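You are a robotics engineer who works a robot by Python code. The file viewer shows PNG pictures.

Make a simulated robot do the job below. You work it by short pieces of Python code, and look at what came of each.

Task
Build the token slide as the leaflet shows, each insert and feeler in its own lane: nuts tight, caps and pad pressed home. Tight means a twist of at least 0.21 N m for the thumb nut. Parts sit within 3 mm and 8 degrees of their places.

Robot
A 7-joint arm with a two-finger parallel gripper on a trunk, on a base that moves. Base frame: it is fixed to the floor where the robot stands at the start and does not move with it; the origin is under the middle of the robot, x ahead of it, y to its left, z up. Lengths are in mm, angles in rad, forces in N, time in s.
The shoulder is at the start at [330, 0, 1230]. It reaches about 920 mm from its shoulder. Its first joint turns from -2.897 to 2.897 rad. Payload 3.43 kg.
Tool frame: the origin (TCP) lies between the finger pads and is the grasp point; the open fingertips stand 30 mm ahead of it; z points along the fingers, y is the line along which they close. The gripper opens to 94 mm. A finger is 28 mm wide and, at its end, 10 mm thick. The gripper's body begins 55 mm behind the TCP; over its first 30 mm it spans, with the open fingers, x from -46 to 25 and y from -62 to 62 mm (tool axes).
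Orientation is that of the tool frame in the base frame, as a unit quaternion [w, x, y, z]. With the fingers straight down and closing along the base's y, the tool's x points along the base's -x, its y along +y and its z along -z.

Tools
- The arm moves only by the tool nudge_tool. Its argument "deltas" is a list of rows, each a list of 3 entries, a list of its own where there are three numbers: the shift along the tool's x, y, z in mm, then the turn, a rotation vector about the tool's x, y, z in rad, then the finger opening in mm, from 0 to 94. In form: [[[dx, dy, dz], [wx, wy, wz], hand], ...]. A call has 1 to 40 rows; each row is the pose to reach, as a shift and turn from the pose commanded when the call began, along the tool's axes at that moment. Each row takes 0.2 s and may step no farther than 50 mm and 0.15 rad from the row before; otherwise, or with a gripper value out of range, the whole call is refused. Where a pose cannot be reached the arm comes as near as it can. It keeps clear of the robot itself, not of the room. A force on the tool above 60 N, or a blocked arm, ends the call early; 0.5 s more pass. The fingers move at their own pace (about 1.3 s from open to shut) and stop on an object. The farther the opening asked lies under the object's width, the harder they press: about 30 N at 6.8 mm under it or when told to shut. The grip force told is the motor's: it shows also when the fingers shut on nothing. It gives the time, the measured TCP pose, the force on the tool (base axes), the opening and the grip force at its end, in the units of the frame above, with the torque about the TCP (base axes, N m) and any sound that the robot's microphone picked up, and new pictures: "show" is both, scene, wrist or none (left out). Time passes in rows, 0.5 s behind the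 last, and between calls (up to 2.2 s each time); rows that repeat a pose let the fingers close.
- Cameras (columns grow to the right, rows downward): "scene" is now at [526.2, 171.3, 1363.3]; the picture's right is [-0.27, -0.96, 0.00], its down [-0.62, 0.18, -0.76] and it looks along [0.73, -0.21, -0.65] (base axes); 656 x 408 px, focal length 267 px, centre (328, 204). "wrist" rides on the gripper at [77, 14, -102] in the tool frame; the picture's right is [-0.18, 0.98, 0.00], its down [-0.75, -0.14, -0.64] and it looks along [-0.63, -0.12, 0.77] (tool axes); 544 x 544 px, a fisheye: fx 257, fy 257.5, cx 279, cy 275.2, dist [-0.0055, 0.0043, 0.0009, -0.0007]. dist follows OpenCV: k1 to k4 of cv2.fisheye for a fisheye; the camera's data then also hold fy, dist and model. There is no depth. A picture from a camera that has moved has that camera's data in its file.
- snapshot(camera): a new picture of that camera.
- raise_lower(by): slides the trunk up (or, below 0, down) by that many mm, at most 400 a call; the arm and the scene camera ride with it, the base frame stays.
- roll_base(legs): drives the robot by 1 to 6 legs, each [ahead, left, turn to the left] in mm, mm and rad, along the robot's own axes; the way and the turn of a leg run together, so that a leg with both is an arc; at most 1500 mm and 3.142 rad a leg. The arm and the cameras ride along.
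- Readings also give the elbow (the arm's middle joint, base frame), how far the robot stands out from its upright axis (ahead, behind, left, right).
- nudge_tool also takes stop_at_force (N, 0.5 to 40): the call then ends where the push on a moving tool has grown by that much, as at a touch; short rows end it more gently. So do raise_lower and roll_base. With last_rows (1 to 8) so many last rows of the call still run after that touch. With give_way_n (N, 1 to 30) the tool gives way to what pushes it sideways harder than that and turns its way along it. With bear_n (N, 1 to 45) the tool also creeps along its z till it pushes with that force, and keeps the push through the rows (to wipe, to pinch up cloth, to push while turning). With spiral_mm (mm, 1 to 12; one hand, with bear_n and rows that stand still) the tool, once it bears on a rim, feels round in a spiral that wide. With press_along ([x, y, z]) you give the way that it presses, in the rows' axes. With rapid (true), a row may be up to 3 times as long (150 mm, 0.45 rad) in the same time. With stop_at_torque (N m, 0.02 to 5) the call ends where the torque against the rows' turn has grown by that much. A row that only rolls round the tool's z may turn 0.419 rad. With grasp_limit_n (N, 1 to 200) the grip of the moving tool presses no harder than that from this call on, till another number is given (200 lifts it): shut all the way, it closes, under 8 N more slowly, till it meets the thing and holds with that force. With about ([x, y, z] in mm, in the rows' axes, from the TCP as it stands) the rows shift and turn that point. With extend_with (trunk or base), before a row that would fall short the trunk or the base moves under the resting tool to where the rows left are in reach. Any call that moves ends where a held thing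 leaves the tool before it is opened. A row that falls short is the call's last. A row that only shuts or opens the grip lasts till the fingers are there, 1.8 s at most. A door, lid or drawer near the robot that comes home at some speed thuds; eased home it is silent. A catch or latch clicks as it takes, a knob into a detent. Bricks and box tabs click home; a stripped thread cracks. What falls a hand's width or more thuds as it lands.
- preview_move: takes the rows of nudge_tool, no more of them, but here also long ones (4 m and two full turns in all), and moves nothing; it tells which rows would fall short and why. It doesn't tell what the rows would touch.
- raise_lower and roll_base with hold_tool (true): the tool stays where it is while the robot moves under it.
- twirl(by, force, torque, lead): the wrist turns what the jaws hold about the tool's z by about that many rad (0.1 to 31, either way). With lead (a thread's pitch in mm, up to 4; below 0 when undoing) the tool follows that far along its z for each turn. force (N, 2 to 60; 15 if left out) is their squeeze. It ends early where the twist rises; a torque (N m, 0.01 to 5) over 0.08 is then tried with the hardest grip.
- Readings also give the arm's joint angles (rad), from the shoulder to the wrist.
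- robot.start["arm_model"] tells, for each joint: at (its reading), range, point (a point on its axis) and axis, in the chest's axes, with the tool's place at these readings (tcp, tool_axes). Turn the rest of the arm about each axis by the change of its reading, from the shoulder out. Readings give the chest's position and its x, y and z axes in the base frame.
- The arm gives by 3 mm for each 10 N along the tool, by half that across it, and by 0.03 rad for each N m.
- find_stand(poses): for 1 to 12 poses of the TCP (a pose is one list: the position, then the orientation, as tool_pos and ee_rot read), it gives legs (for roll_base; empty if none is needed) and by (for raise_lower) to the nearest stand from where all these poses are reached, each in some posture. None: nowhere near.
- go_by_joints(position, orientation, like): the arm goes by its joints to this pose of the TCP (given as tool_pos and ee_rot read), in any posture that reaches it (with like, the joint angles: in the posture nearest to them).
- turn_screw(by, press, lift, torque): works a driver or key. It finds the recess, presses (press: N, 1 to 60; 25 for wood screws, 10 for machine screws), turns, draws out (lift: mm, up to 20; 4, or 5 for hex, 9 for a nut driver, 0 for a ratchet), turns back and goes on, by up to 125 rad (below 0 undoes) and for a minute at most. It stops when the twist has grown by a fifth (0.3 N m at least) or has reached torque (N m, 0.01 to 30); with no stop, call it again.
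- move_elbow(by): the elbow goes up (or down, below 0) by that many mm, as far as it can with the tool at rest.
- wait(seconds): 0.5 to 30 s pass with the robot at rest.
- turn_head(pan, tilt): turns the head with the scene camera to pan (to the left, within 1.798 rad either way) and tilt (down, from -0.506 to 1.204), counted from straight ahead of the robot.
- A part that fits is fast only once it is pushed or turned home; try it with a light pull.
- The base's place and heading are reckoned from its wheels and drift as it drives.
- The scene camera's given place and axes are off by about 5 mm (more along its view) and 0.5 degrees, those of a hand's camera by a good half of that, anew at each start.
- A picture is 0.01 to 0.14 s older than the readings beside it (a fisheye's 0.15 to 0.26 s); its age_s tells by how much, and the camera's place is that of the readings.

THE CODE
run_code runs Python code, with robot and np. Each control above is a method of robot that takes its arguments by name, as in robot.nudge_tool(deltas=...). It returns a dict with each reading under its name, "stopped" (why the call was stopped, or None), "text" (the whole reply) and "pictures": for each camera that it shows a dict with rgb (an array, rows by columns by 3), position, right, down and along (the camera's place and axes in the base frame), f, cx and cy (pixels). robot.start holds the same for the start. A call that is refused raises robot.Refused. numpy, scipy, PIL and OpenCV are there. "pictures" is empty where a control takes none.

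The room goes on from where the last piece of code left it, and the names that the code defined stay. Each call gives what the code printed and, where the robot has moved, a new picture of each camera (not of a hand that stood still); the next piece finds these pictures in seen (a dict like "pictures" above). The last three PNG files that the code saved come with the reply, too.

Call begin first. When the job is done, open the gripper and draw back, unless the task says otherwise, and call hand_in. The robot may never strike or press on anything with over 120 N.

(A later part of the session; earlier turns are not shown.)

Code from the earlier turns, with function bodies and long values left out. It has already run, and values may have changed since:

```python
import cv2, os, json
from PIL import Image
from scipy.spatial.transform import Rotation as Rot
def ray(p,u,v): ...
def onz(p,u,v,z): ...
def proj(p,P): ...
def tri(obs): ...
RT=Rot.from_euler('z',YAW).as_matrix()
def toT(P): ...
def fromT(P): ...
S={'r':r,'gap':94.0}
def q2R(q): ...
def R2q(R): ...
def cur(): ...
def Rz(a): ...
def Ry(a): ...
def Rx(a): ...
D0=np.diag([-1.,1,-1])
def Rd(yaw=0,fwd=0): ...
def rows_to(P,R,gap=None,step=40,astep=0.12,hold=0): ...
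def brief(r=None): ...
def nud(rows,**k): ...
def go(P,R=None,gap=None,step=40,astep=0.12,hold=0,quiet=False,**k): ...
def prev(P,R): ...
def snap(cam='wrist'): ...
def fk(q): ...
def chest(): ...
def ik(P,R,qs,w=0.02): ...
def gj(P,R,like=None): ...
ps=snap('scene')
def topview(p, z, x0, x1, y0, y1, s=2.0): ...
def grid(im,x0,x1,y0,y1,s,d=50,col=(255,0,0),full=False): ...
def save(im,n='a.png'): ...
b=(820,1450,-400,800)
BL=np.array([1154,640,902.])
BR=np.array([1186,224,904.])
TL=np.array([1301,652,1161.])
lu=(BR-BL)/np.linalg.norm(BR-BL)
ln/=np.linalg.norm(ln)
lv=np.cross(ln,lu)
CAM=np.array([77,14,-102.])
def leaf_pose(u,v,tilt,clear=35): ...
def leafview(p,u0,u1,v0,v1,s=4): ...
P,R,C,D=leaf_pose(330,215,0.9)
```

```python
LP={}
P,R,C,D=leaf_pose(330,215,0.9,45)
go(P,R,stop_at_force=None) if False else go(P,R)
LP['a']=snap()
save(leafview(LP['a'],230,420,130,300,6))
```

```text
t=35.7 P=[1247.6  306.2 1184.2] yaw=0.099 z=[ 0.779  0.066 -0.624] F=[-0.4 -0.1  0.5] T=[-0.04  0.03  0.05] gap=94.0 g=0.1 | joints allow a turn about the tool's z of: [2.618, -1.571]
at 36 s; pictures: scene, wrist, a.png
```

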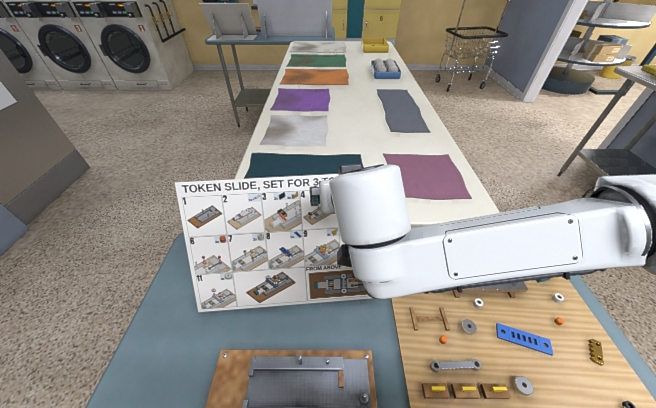

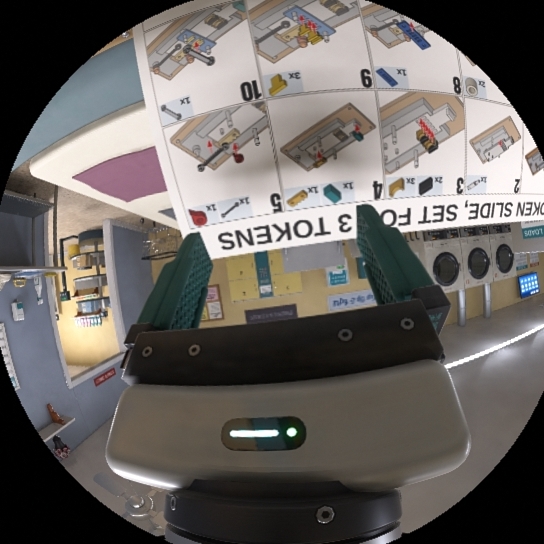

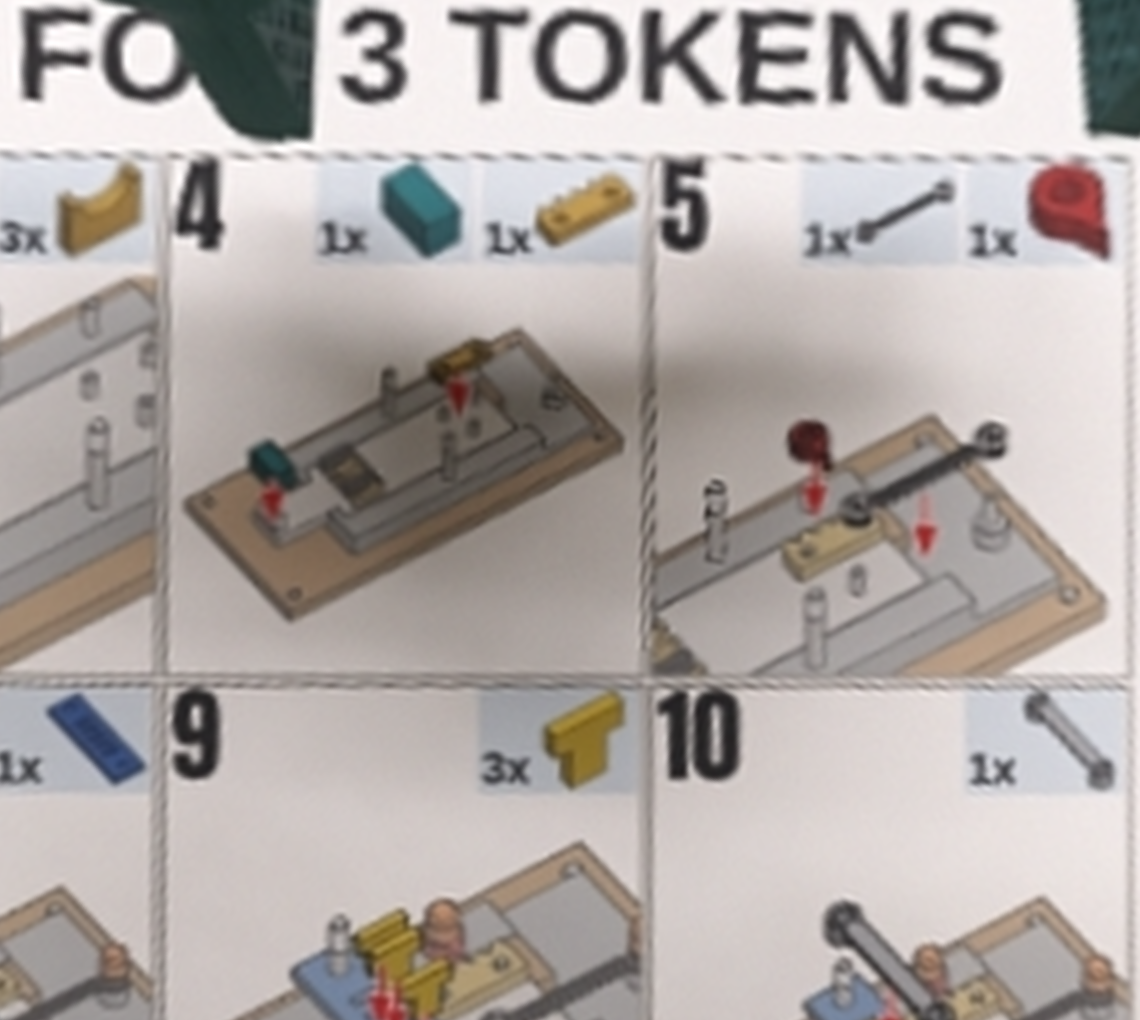

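```python
for k,(u,v) in dict(s3=(190,205),s7=(110,140),s9=(290,135)).items():
    P,R,C,D=leaf_pose(u,v,0.9,32)
    r=go(P,R)
    if r['stopped']: break
    LP[k]=snap()
save(leafview(LP['s3'],80,260,170,280,8),'a.png')
save(leafview(LP['s7'],0,250,90,195,6),'b.png')
save(leafview(LP['s9'],170,420,90,195,6),'c.png')
```

```text
t=37.1 P=[1243.1  443.8 1167.2] yaw=0.079 z=[ 0.779  0.064 -0.623] F=[ 1.2 -0.9 -0.2] T=[-0.02 -0.02 -0.02] gap=94.0 g=0.1 | joints allow a turn about the tool's z of: [2.269, -5.411]
t=38.4 P=[1208.3  522.4 1107. ] yaw=0.089 z=[ 0.783  0.07  -0.618] F=[-0.3 -0.8  0.8] T=[ 0.    0.03 -0.04] gap=94.0 g=0.0 | joints allow a turn about the tool's z of: [2.094, -5.411]
t=39.8 P=[1216.7  341.8 1105.7] yaw=0.081 z=[ 0.783  0.07  -0.619] F=[-0.1  0.6  0.1] T=[-0.   -0.04  0.02] gap=94.0 g=0.0 | joints allow a turn about the tool's z of: [2.269, -5.411]
at 40 s; pictures: scene, wrist, a.png, b.png, c.png
```

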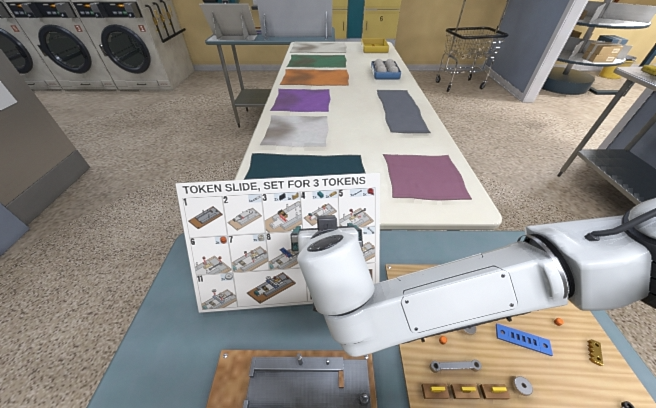

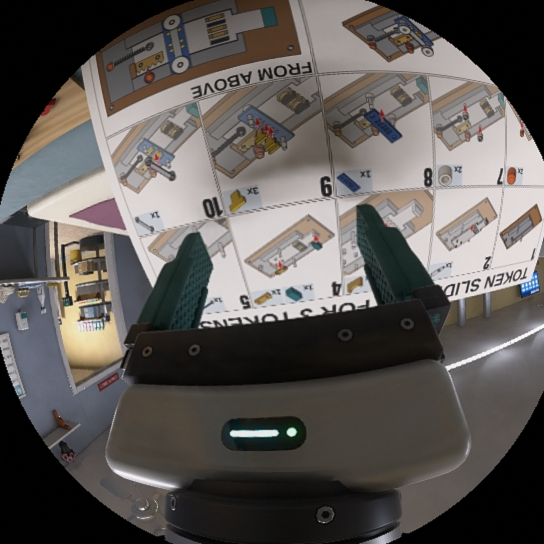

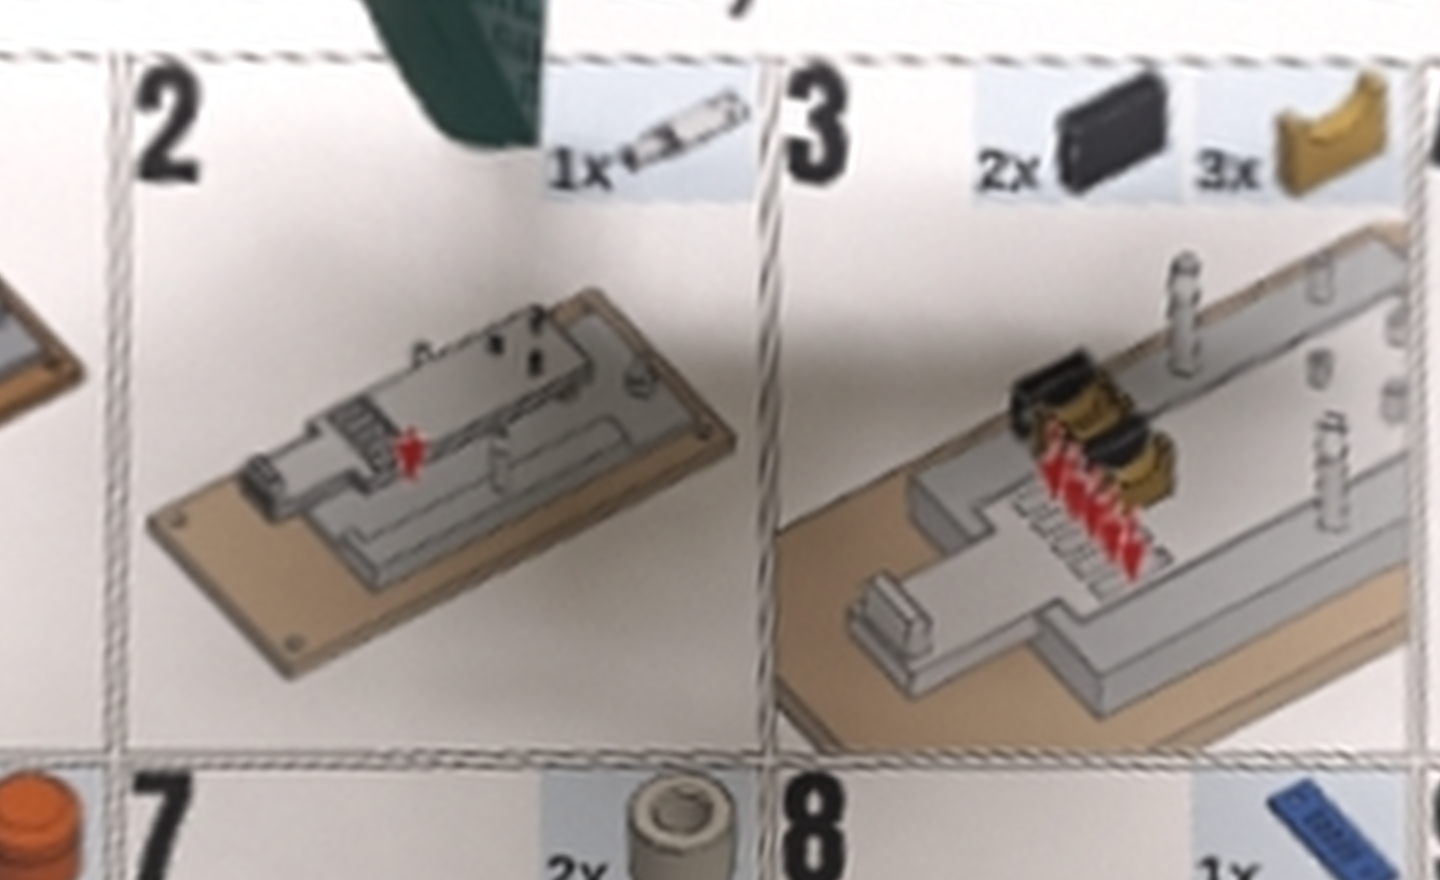

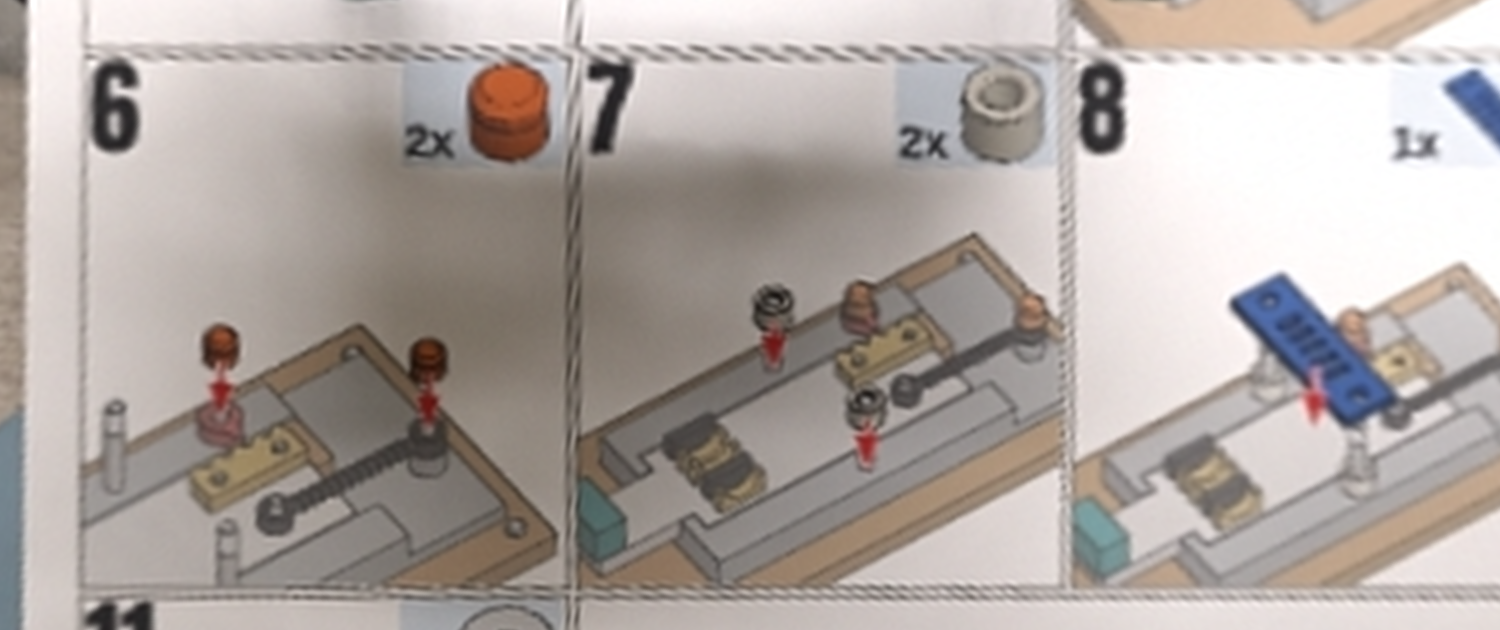

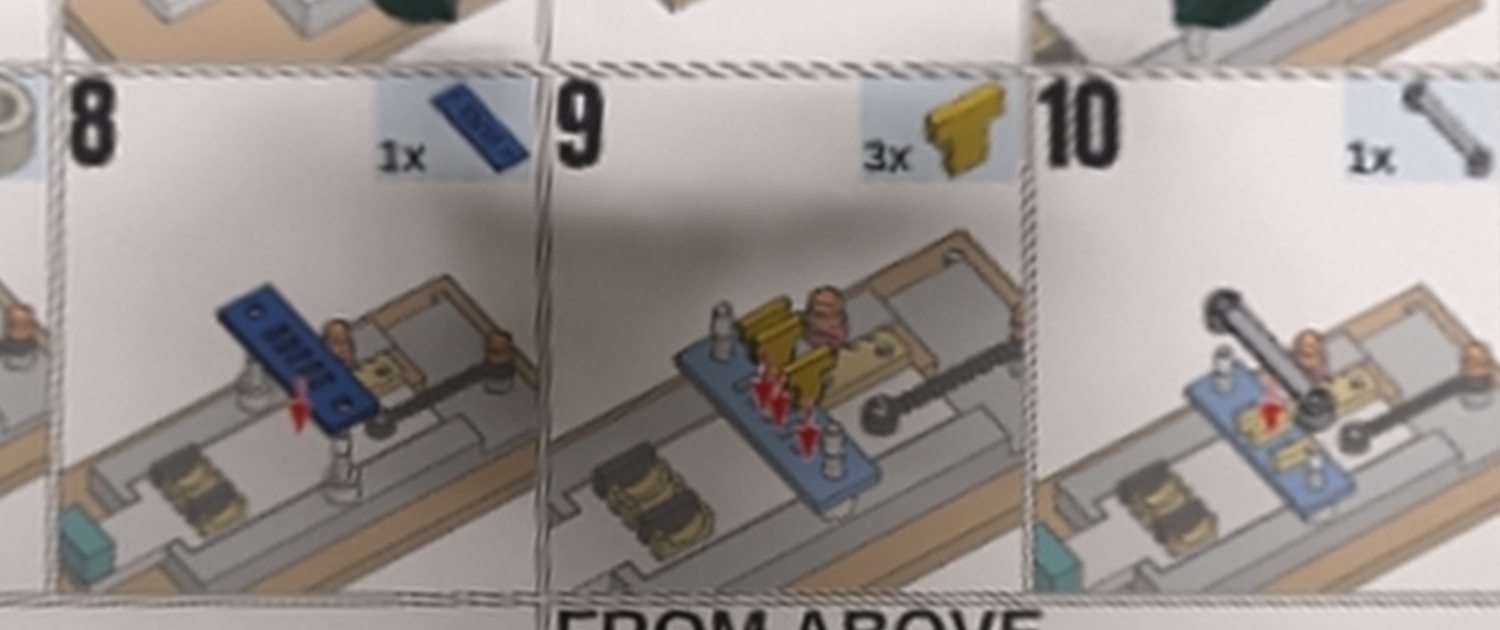

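```python
for k,(u,v,t) in dict(top=(325,62,0.62),fin=(130,62,0.62)).items():
    P,R,C,D=leaf_pose(u,v,t,30)
    r=go(P,R)
    if r['stopped']: break
    LP[k]=snap()
save(leafview(LP['top'],250,415,5,100,9),'a.png')
save(leafview(LP['fin'],0,255,0,100,6),'b.png')
```

```text
t=40.9 P=[1167.4  303.  1013. ] yaw=0.082 z=[ 0.578  0.05  -0.815] F=[-0.2 -0.1  0.2] T=[0.02 0.06 0.01] gap=94.0 g=0.1 | joints allow a turn about the tool's z of: [2.269, -5.236]
t=42.5 P=[1154.9  496.  1010.4] yaw=0.086 z=[ 0.577  0.041 -0.815] F=[0.1 0.1 0.2] T=[-0.02 -0.01  0.  ] gap=94.0 g=0.1 | joints allow a turn about the tool's z of: [1.92, -5.411]
at 42 s; pictures: scene, wrist, a.png, b.png
```

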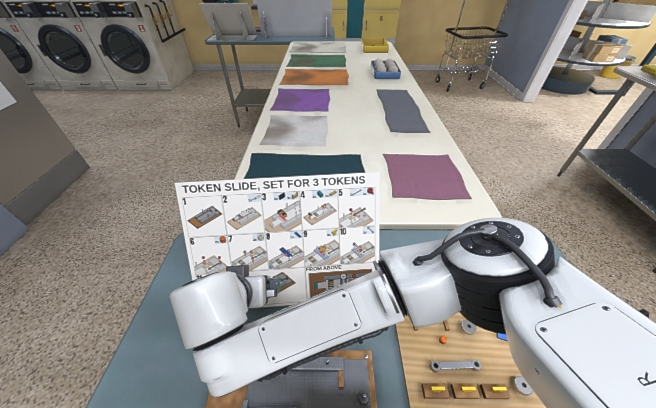

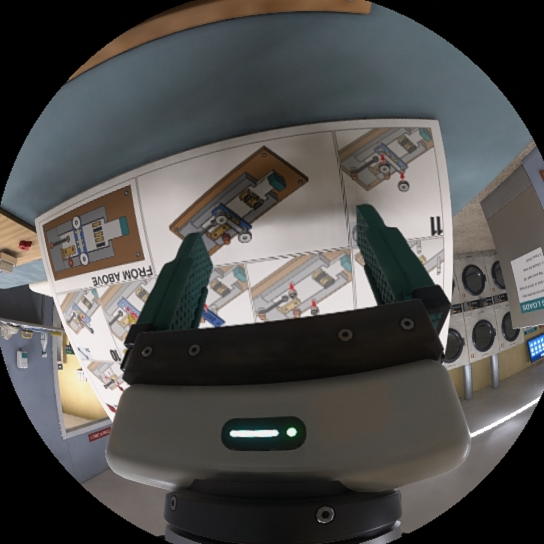

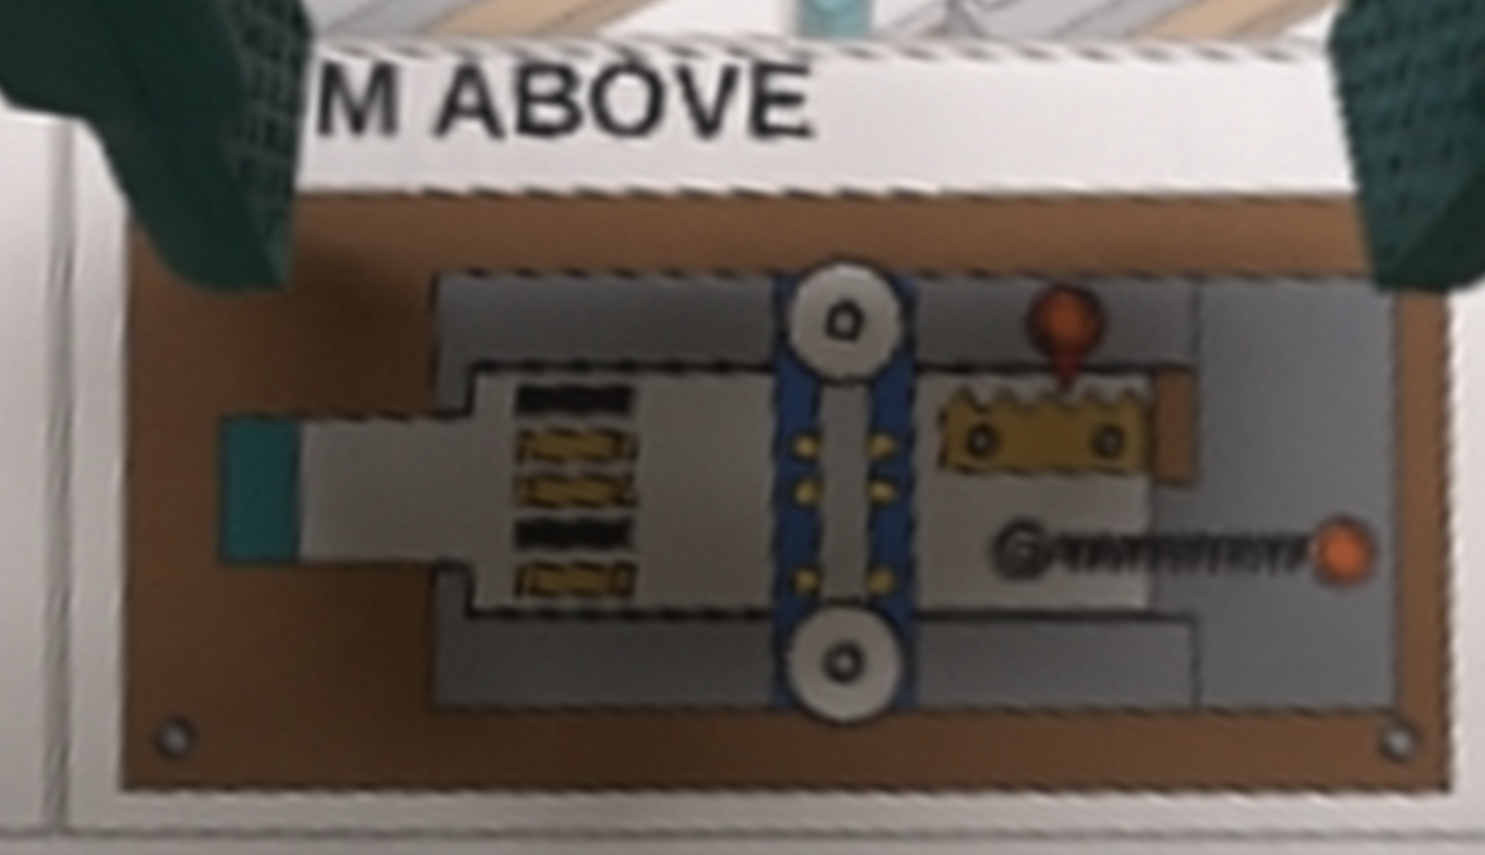

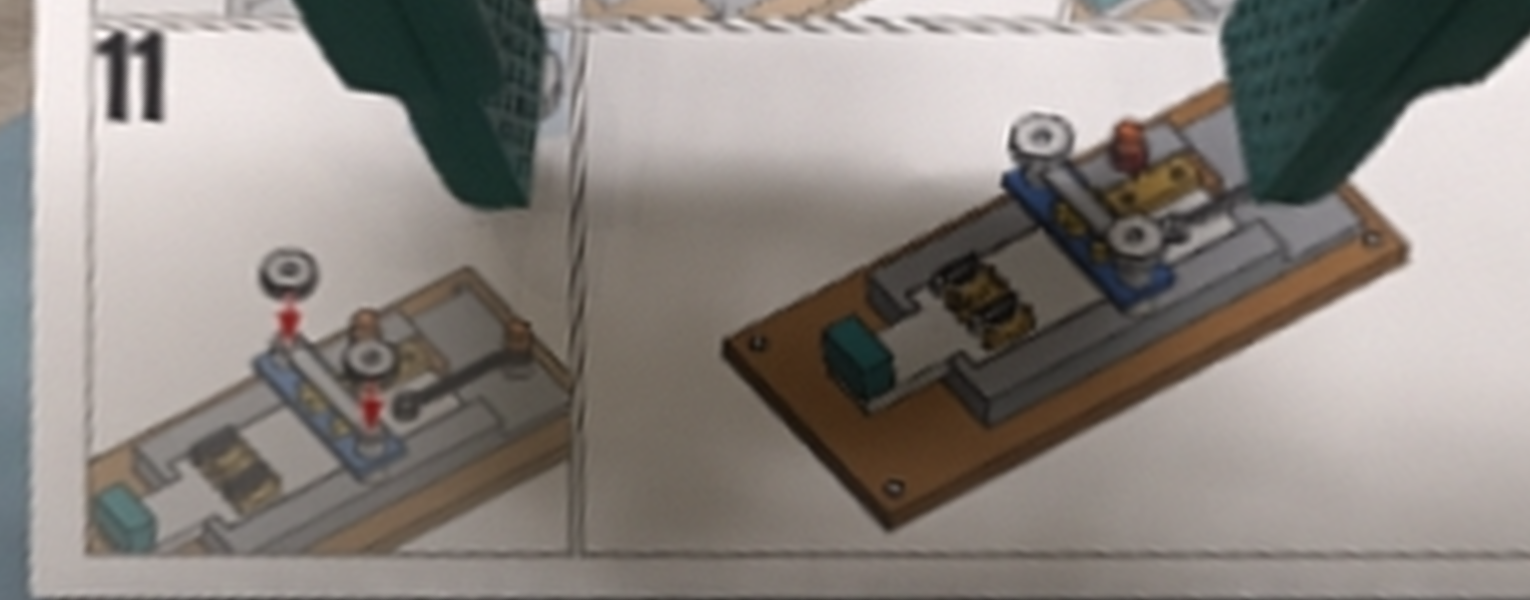

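```python
im=leafview(LP['top'],335,415,20,85,16).astype(float)
save(np.clip((im/im.max())**0.7*330,0,255).astype(np.uint8),'c.png')
go([1080,440,1080],Rd(0,0.2))
DS=[]
def look(P,R,name=None):
    go(P,R,quiet=True); p=snap(); p['name']=name; DS.append(p); return p
look([1060,400,1030],Rd())
look([1060,300,1030],Rd())
b=(920,1090,240,570)
save(grid(topview(DS[0],925,*b,4.5),*b,4.5,20),'a.png')
save(grid(topview(DS[1],925,*b,4.5),*b,4.5,20),'b.png')
```

```text
t=43.8 P=[1079.3  440.2 1079.7] yaw=0.003 z=[ 0.206  0.004 -0.979] F=[-0.9 -0.6 -0.5] T=[ 0.   -0.01 -0.01] gap=94.0 g=0.1 | joints allow a turn about the tool's z of: [1.396, -5.061]
at 46 s; pictures: scene, wrist, c.png, a.png, b.png
```

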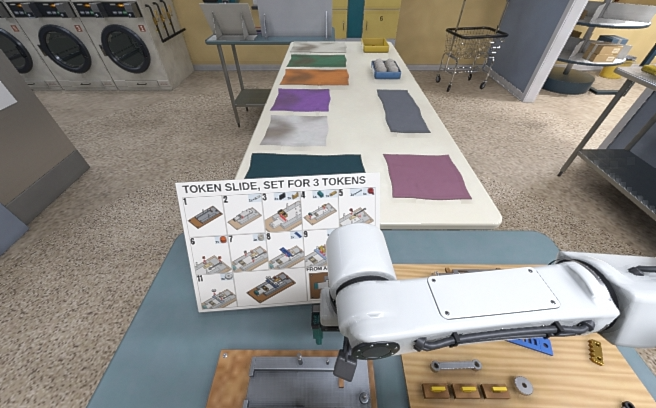

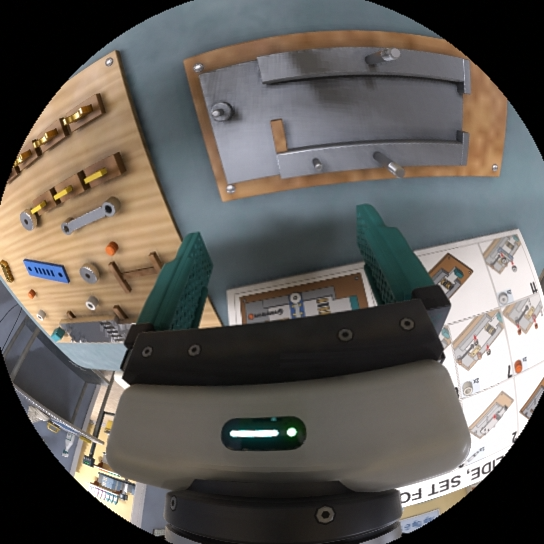

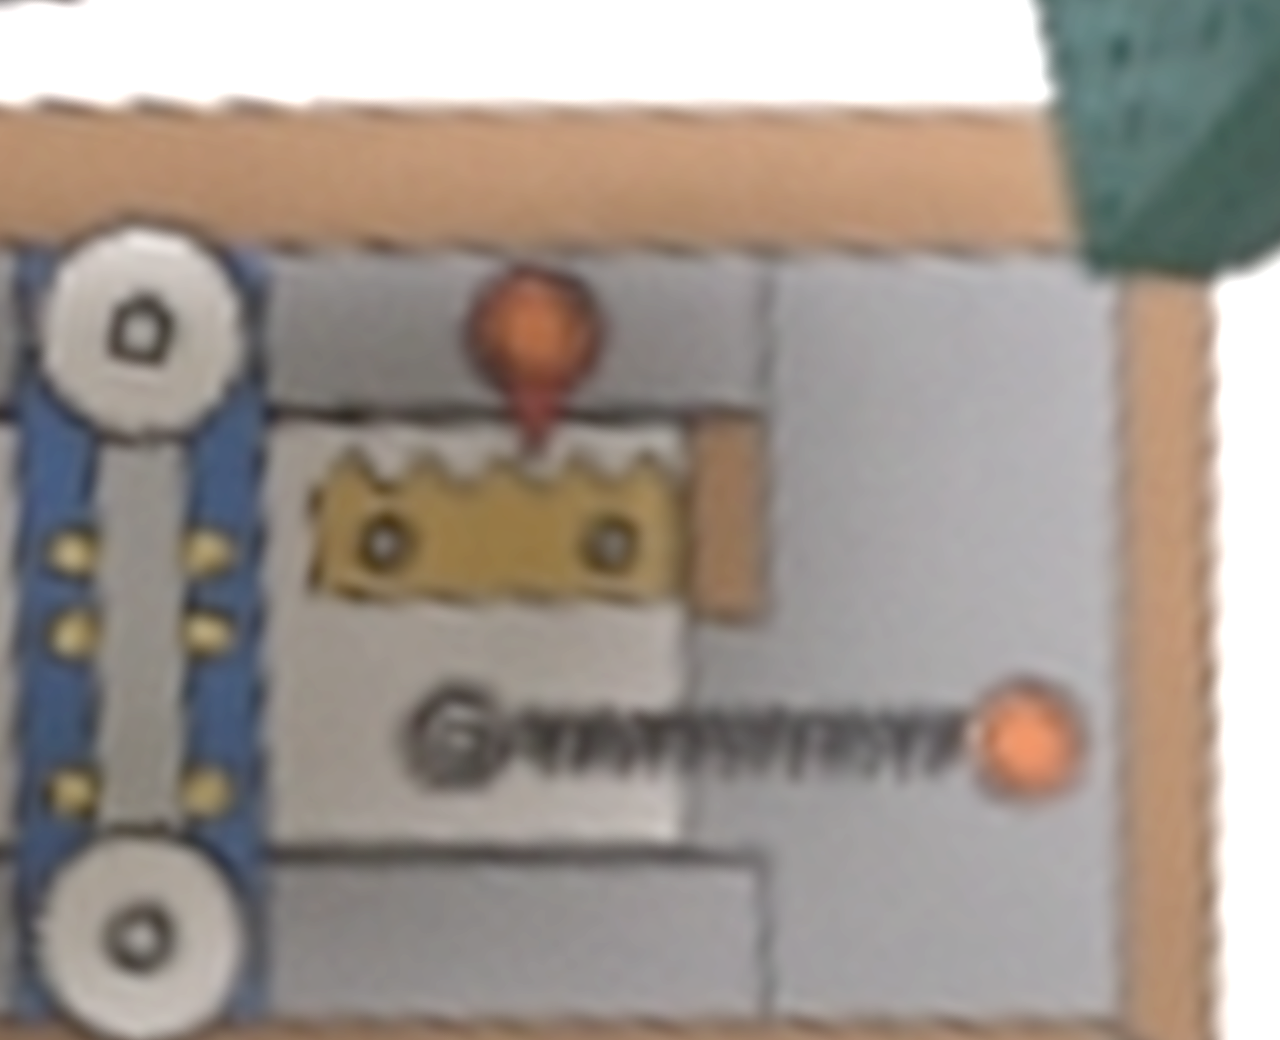

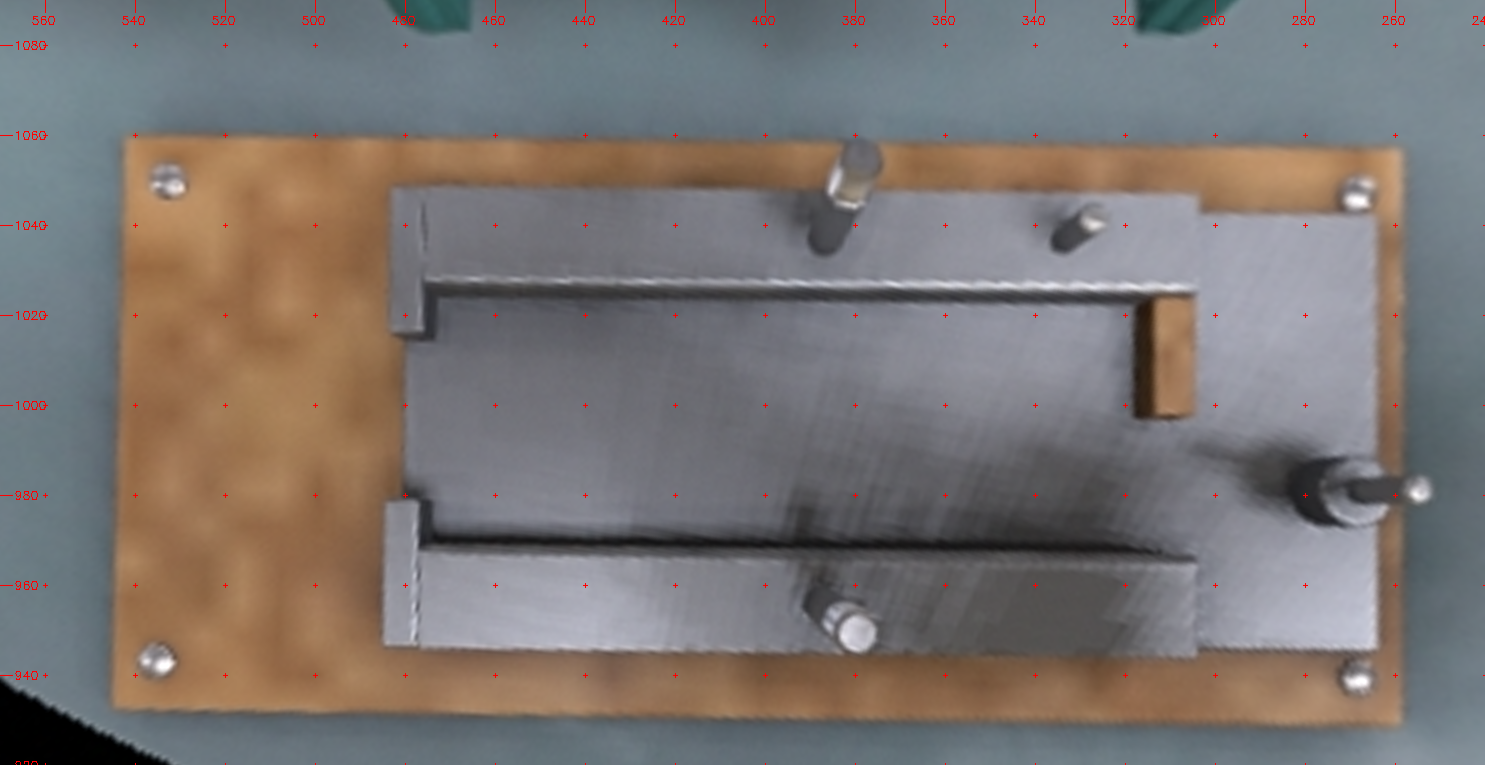

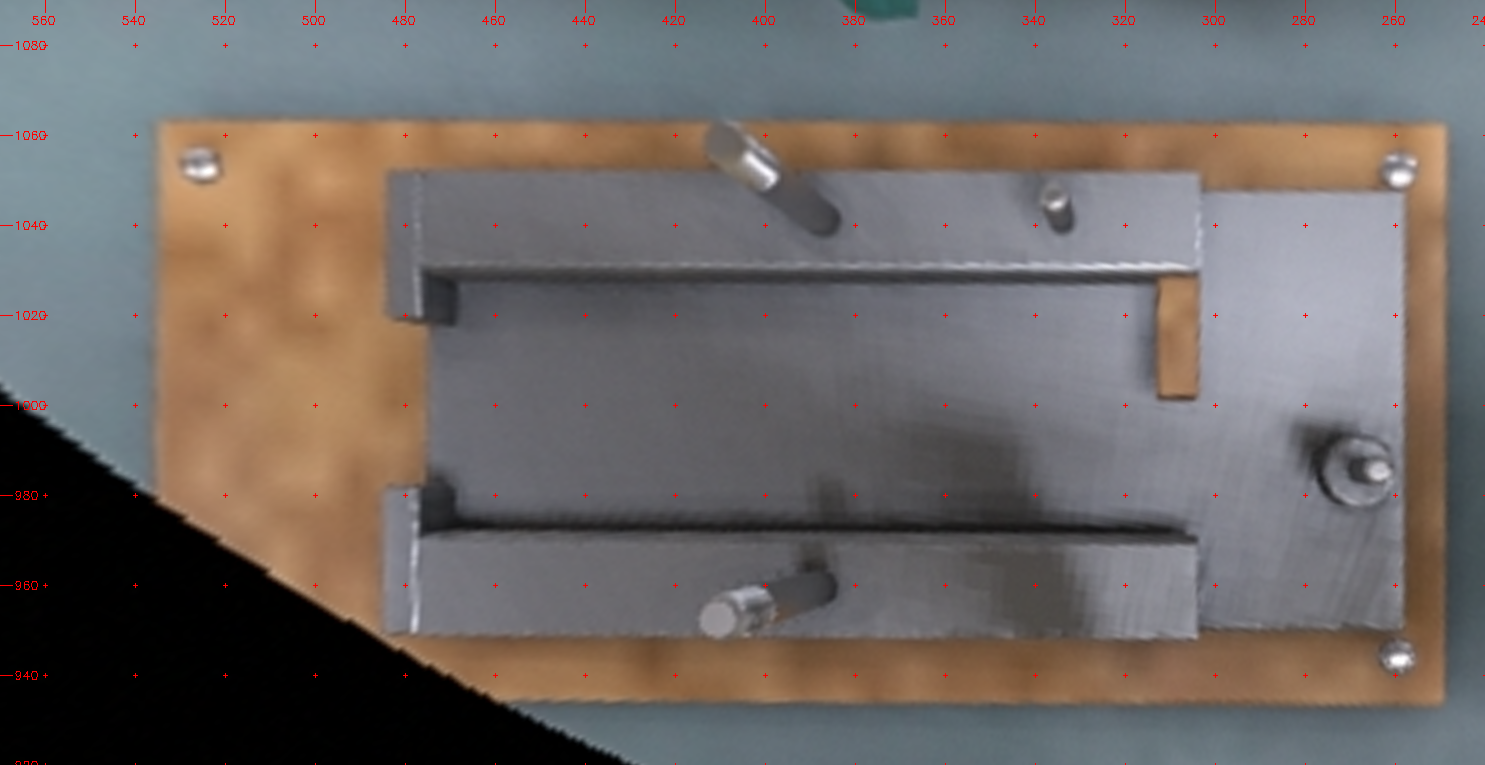

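```python
for p in DS:
    t,R=p['tool']; print(t,Rot.from_matrix(D0.T@R).as_rotvec(),R.T@(p['position']-t),R.T@p['along'],R.T@p['right'],p['age_s'])
def wait(s=0.5):
    S['r']=robot.wait(seconds=s); return S['r']
wait(1); brief(); p=snap(); 
t,R=p['tool']; print(t,Rot.from_matrix(D0.T@R).as_rotvec(),R.T@(p['position']-t),R.T@p['along'],R.T@p['right'],p['age_s'])
def gray(im): return cv2.cvtColor(im,cv2.COLOR_RGB2GRAY).astype(np.float32)
b=(930,1070,250,480)
print(cv2.phaseCorrelate(gray(topview(DS[1],925,*b,3)),gray(topview(p,925,*b,3))))
print(robot.snapshot(camera='wrist')['text'])
```

```text
[1058.859  400.918 1029.2  ] [0.002 0.004 0.003] [  77.712   14.374 -103.143] [-0.63  -0.119  0.767] [-0.185  0.983  0.001] 0.222
[1063.341  300.258 1031.1  ] [ 0.     0.002 -0.005] [  79.694   14.452 -102.745] [-0.631 -0.117  0.767] [-0.183  0.983 -0.   ] 0.22
t=46.7 P=[1062.   300.3 1029.7] yaw=0.003 z=[-0.006 -0.005 -1.   ] F=[-0.3  0.3  0.4] T=[-0.02  0.03  0.03] gap=94.0 g=0.0 | mean force: [0.06, 0.01, 0.1]
[1062.007  300.282 1029.7  ] [ 0.005  0.006 -0.003] [  78.813   13.085 -103.525] [-0.632 -0.116  0.766] [-0.184  0.983 -0.003] 0.252
((0.45584333584412207, 0.20678541147771057), 0.05364472939644331)
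taken
at 47 s; pictures: scene, wrist
```

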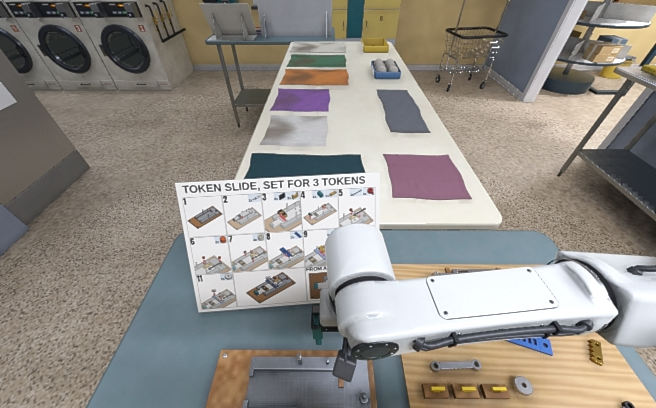

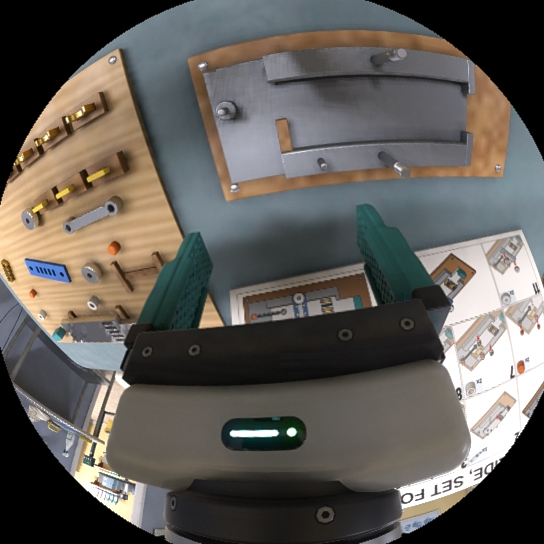

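```python
def shift(a,b,box=(30,210,180,500)):
    A=gray(a['rgb'])[box[0]:box[1],box[2]:box[3]]; B=gray(b['rgb'])[box[0]:box[1],box[2]:box[3]]
    W=np.eye(2,3,dtype=np.float32)
    s,_=cv2.phaseCorrelate(A,B); W[:,2]=s
    try: _,W=cv2.findTransformECC(A,B,W,cv2.MOTION_TRANSLATION,(3,50,1e-4),None,3)
    except Exception as e: pass
    return W[:,2]
def rep(p,ref):
    t,R=p['tool']; print(S['r']['time_s'],t.round(1),Rot.from_matrix(D0.T@R).as_rotvec(),'cam',p['position'].round(1),p['along'].round(4),p['right'].round(4),'px',shift(ref,p).round(2))
np.set_printoptions(precision=4)
ref=p
for i in range(3):
    wait(0.5); rep(snap(),ref)
go([1060,400,1030],Rd(),quiet=True); go([1060,300,1030],Rd(),quiet=True)
rep(snap(),ref)
for i in range(7):
    wait(0.5); rep(snap(),ref)
```

```text
47.2 [1062.   300.3 1029.7] [ 0.0046  0.0055 -0.0027] cam [ 983.7  313.6 1133.6] [ 0.6277 -0.1181 -0.7695] [ 0.1816  0.9834 -0.0027] px [-0.07  0.02]
47.7 [1062.   300.3 1029.7] [ 0.0046  0.0055 -0.0027] cam [ 983.7  313.6 1133.6] [ 0.6277 -0.1181 -0.7694] [ 0.1816  0.9834 -0.0027] px [-0.04  0.  ]
48.2 [1062.   300.3 1029.7] [ 0.0046  0.0055 -0.0027] cam [ 983.7  313.6 1133.6] [ 0.6277 -0.1181 -0.7694] [ 0.1816  0.9834 -0.0027] px [-0.05  0.  ]
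50.2 [1056.7  300.5 1030.2] [-0.0082 -0.0012 -0.0067] cam [ 980.   313.5 1131. ] [ 0.6333 -0.1094 -0.7661] [0.1796 0.9838 0.0081] px [0.44 2.8 ]
50.7 [1056.8  300.3 1030.4] [-0.0062 -0.0014 -0.0027] cam [ 978.9  313.6 1132.9] [ 0.6333 -0.1107 -0.7659] [0.1791 0.9839 0.0057] px [-0.05  3.4 ]
51.2 [1056.8  300.4 1030.4] [-0.0062 -0.0014 -0.0027] cam [ 978.9  313.7 1132.9] [ 0.6334 -0.1109 -0.7658] [0.1791 0.9839 0.0056] px [-0.15  3.33]
51.7 [1056.7  300.5 1030.4] [-0.0062 -0.0014 -0.0027] cam [ 978.9  313.7 1132.9] [ 0.6333 -0.1108 -0.7659] [0.179  0.9838 0.0056] px [-0.16  3.39]
52.2 [1056.7  300.5 1030.3] [-0.0062 -0.0014 -0.0027] cam [ 978.9  313.7 1132.9] [ 0.6333 -0.1107 -0.7659] [0.179  0.9838 0.0057] px [-0.16  3.38]
52.7 [1056.7  300.5 1030.4] [-0.0062 -0.0014 -0.0027] cam [ 978.9  313.7 1132.9] [ 0.6333 -0.1108 -0.7659] [0.179  0.9838 0.0056] px [-0.13  3.4 ]
53.2 [1056.7  300.5 1030.4] [-0.0062 -0.0014 -0.0027] cam [ 978.9  313.7 1132.9] [ 0.6333 -0.1107 -0.7659] [0.179  0.9838 0.0057] px [-0.14  3.4 ]
53.7 [1056.7  300.5 1030.4] [-0.0062 -0.0014 -0.0027] cam [ 978.9  313.7 1132.9] [ 0.6333 -0.1107 -0.7659] [0.179  0.9838 0.0057] px [-0.15  3.38]
at 54 s; pictures: scene, wrist
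```

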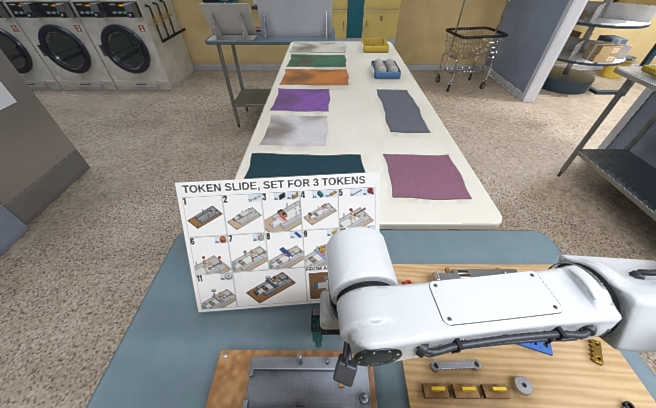

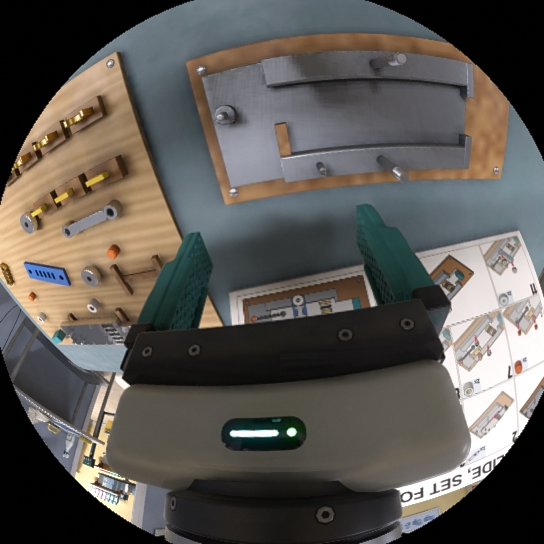

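```python
np.set_printoptions(precision=3)
def meas():
    r=S['r']; return toT(np.array(r['tool_pos'])), RT.T@q2R(r['ee_rot'])
S['est']=meas()
def cur(): return S['est']
def brief(r=None):
    r=r or S['r']; p,R=meas()
    yaw=np.arctan2(-R[1,0],-R[0,0])
    s=f"t={r['time_s']} est={S['est'][0].round(1)} rd={p.round(1)} yaw={yaw:.3f} F={toT(r['contact_force']).round(1)} T={toT(r['ft_torque']).round(2)} gap={r['finger_gap']} g={r['grasp_force']}"
    if r['stopped']: s+=f" STOP:{r['stopped']}"
    known=('time_s','tool_pos','ee_rot','contact_force','ft_torque','finger_gap','grasp_force','joint angles','elbow','trunk travel','robot x','stands out','chest','head pan','joints allow')
    ex=[l for l in r['text'].split('\n') if not l.startswith(known)]
    if ex: s+=' | '+' ; '.join(ex)
    print(s)
def nud(rows,**k):
    p0,R0=cur()
    r=robot.nudge_tool(deltas=rows,**k); S['r']=r; S['gap']=rows[-1][2]
    S['est']=(p0+R0@np.array(rows[-1][0]),R0@Rot.from_rotvec(rows[-1][1]).as_matrix())
    pm,Rm=meas()
    if r['stopped'] or 'bear_n' in k or 'give_way_n' in k or np.linalg.norm(pm-S['est'][0])>8 or Rot.from_matrix(Rm.T@S['est'][1]).magnitude()>0.04:
        if not r['stopped'] and 'bear_n' not in k: print('  (est reset; off by',(pm-S['est'][0]).round(1),')')
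        S['est']=(pm,Rm)
    return r
def snap(cam='wrist'):
    r=robot.snapshot(camera=cam); p=dict(r['pictures'][cam])
    for k in ('position','right','down','along'): p[k]=toT(p[k])
    p['tool']=meas(); p['cmd']=S['est']; p['gap']=S['r']['finger_gap']; p['q']=S['r']['joint angles']
    return p
DS=[]
def look(P,R,name=None):
    r=go(P,R,quiet=True); wait(0.7); p=snap(); p['name']=name; DS.append(p); 
    assert not r['stopped']
    return p
for X,Y in [(1060,300),(1060,400),(1060,490),(1000,440),(1000,330),(1030,220)]:
    look([X,Y,1030],Rd())
for X,Y in [(1030,110),(1030,10),(1030,-90),(1030,-190),(1130,-200),(1130,-90),(1130,10),(1130,110),(1240,100),(1290,0),(1290,-100),(1250,-200)]:
    look([X,Y,1010],Rd())
for p in DS: print(p['cmd'][0],(p['tool'][0]-p['cmd'][0]).round(1),Rot.from_matrix(p['tool'][1]@p['cmd'][1].T).as_rotvec(),p['q'])
```

```text
[1060.  300. 1030.] [ 1.9 -0.3 -1.7] [ 0.    -0.004 -0.007] [0.621, 1.283, -1.859, 2.225, 1.152, -1.532, 1.662]
[1060.  400. 1030.] [ 2.7  0.5 -1.8] [-0.002 -0.002 -0.003] [0.337, 1.264, -1.778, 2.059, 1.187, -1.545, 1.768]
[1060.  490. 1030.] [ 2.2 -0.3 -2.2] [-0.002 -0.002 -0.005] [0.086, 1.255, -1.702, 1.85, 1.215, -1.545, 1.798]
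[1000.  440. 1030.] [ 2.9 -0.3 -0.1] [-0.002 -0.002 -0.005] [0.232, 1.222, -1.785, 2.135, 1.148, -1.592, 1.944]
[1000.  330. 1030.] [ 1.9 -1.2 -0.5] [-0.002 -0.002 -0.005] [0.557, 1.257, -1.906, 2.353, 1.1, -1.573, 1.855]
[1030.  220. 1030.] [ 1.4 -2.5  0.2] [-0.002 -0.002 -0.005] [0.866, 1.342, -1.97, 2.395, 1.107, -1.482, 1.604]
[1030.  110. 1010.] [ 0.5 -1.4  0.3] [-0.002 -0.    -0.005] [1.148, 1.408, -2.065, 2.393, 1.073, -1.368, 1.344]
[1030.   10. 1010.] [ 1.6 -0.3  0.4] [-0.002  0.002 -0.005] [1.354, 1.491, -2.073, 2.334, 1.136, -1.269, 1.072]
[1030.  -90. 1010.] [-0.1 -0.4  1.4] [-0.004  0.002 -0.005] [1.494, 1.543, -2.066, 2.19, 1.229, -1.182, 0.778]
[1030. -190. 1010.] [-0.8 -0.2  1. ] [-0.004  0.002 -0.005] [1.562, 1.592, -2.037, 1.988, 1.381, -1.126, 0.469]
[1130. -200. 1010.] [ 0.7 -0.7  1.2] [-0.004  0.002 -0.005] [1.318, 1.52, -1.958, 1.642, 1.478, -1.175, 0.36]
[1130.  -90. 1010.] [ 1.5  0.2 -0.4] [-0.004  0.002 -0.005] [1.255, 1.529, -1.977, 1.888, 1.382, -1.189, 0.686]
[1130.   10. 1010.] [1.4 0.3 0.5] [-0.004  0.002 -0.005] [1.14, 1.506, -1.97, 2.032, 1.311, -1.239, 0.955]
[1130.  110. 1010.] [ 0.4 -1.2  0.5] [-0.002  0.002 -0.005] [0.969, 1.459, -1.965, 2.084, 1.253, -1.285, 1.19]
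[1240.  100. 1010.] [ 0.9  0.2 -1. ] [-0.004  0.002 -0.005] [0.771, 1.442, -1.869, 1.655, 1.396, -1.281, 0.934]
[1290.    0. 1010.] [ 0.5 -1.3  1. ] [-0.002 -0.    -0.005] [0.773, 1.428, -1.82, 1.325, 1.478, -1.285, 0.588]
[1290. -100. 1010.] [ 0.  -0.9 -0.4] [-0.     0.004 -0.003] [0.82, 1.436, -1.824, 1.122, 1.552, -1.274, 0.326]
[1250. -200. 1010.] [ 0.6 -1.2  1.8] [-0.     0.004 -0.003] [0.951, 1.429, -1.813, 1.049, 1.562, -1.279, 0.122]
at 84 s; pictures: scene, wrist
```

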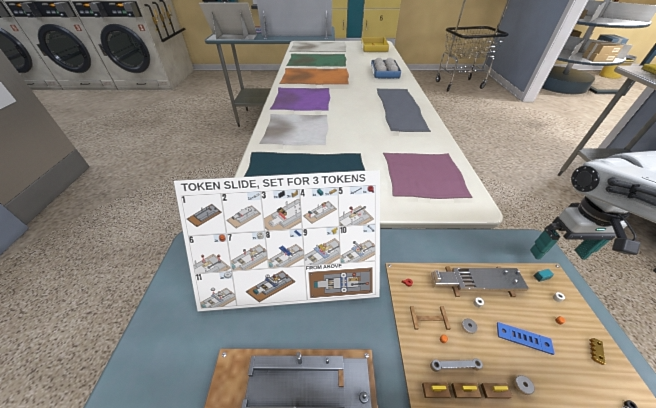

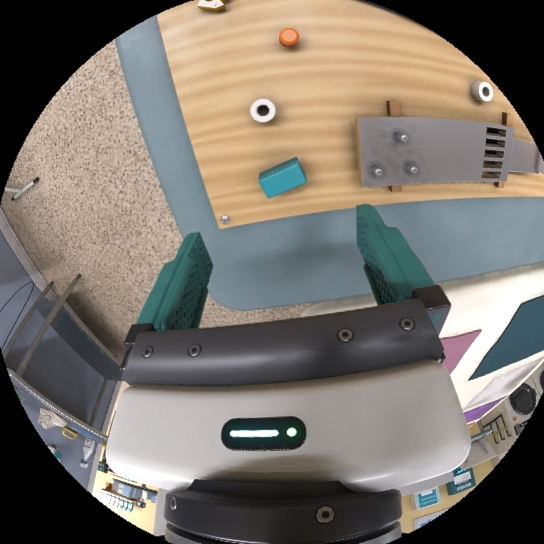

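```python
H=np.pi/2
for X,Y,Z,a in [(1220,-130,1010,H),(1220,0,1010,H),(1180,110,1010,H),(1100,-120,1010,H),(1080,0,1010,H),(1070,130,1010,H),(970,-110,1010,H),(970,20,1010,H),(970,150,1010,H),(1000,280,1030,H),(1000,380,1030,H),(1000,470,1030,H),(1000,540,1030,H),(970,440,1030,np.pi),(970,320,1030,np.pi),(960,120,1020,np.pi),(1000,-40,1020,np.pi),(1100,30,1020,np.pi),(1100,30,1100,H)]:
    look([X,Y,Z],Rd(a))
for p in DS[18:]: print(p['cmd'][0],(p['tool'][0]-p['cmd'][0]).round(1),Rot.from_matrix(p['tool'][1]@p['cmd'][1].T).as_rotvec(),p['q'])
import pickle
pickle.dump(DS,open('DS.pkl','wb'))
```

```text
[1220. -130. 1010.] [0.5 0.2 0.4] [-0.006  0.002 -0.006] [1.059, 1.468, -1.869, 1.45, 1.487, -1.255, -1.141]
[1220.    0. 1010.] [-0.1 -1.4  0.5] [-0.009  0.002 -0.006] [0.958, 1.473, -1.887, 1.679, 1.419, -1.265, -0.801]
[1180.  110. 1010.] [ 0.9 -0.8 -0.7] [-0.007  0.001 -0.006] [0.876, 1.456, -1.911, 1.904, 1.326, -1.292, -0.48]
[1100. -120. 1010.] [ 0.1 -0.9  2.4] [-0.009  0.002 -0.004] [1.356, 1.56, -1.988, 1.946, 1.386, -1.182, -0.934]
[1080.    0. 1010.] [ 0.3 -0.2  2.1] [-0.004  0.001 -0.006] [1.264, 1.511, -2.012, 2.183, 1.241, -1.248, -0.576]
[1070.  130. 1010.] [ 2.2 -0.5  0.4] [-0.006  0.002 -0.004] [1.026, 1.44, -2.005, 2.286, 1.164, -1.34, -0.225]
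[ 970. -110. 1010.] [-1.   0.6  1.3] [-0.006  0.002 -0.004] [1.639, 1.635, -2.136, 2.32, 1.197, -1.115, -0.813]
[ 970.   20. 1010.] [-0.5  0.3  1.8] [-0.006  0.002 -0.006] [1.457, 1.517, -2.159, 2.515, 1.031, -1.286, -0.408]
[ 970.  150. 1010.] [ 0.6 -0.4  0.7] [-0.006  0.002 -0.006] [1.126, 1.372, -2.131, 2.576, 0.976, -1.464, -0.021]
[1000.  280. 1030.] [ 0.4 -0.2  1.3] [-0.005  0.004 -0.004] [0.707, 1.292, -1.918, 2.438, 1.117, -1.578, 0.218]
[1000.  380. 1030.] [ 2.2 -0.7 -0.3] [-0.006  0.002 -0.006] [0.403, 1.243, -1.819, 2.278, 1.152, -1.613, 0.344]
[1000.  470. 1030.] [ 3.3  0.3 -1.2] [-0.006  0.002 -0.006] [0.14, 1.232, -1.726, 2.068, 1.19, -1.611, 0.384]
[1000.  540. 1030.] [ 4.3  1.1 -1.8] [-0.006  0.002 -0.006] [-0.059, 1.244, -1.663, 1.868, 1.222, -1.59, 0.375]
[ 970.  440. 1030.] [ 1.4  0.1 -0.8] [-0.002 -0.002 -0.005] [0.182, 1.398, -1.894, 2.222, 1.222, -1.436, -1.04]
[ 970.  320. 1030.] [ 1.6  0.2 -0.3] [-0.002 -0.002 -0.005] [0.522, 1.454, -2.014, 2.463, 1.131, -1.403, -1.126]
[ 960.  120. 1020.] [ 2.3 -0.1  0.7] [-0.004 -0.004 -0.007] [1.084, 1.656, -2.299, 2.601, 0.937, -1.147, -1.503]
[1000.  -40. 1020.] [-0.7  0.5  0.5] [-0.004 -0.002 -0.005] [1.36, 1.796, -2.279, 2.37, 1.166, -0.918, -2.065]
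[1100.   30. 1020.] [-0.7 -0.8  1.8] [-0.004 -0.002 -0.005] [1.072, 1.726, -2.157, 2.166, 1.337, -0.995, -2.014]
[1100.   30. 1100.] [ 0.9 -1.1  0.1] [-0.006  0.002  0.001] [1.152, 1.801, -1.937, 2.238, 1.515, -1.143, -0.515]
at 127 s; pictures: scene, wrist
```

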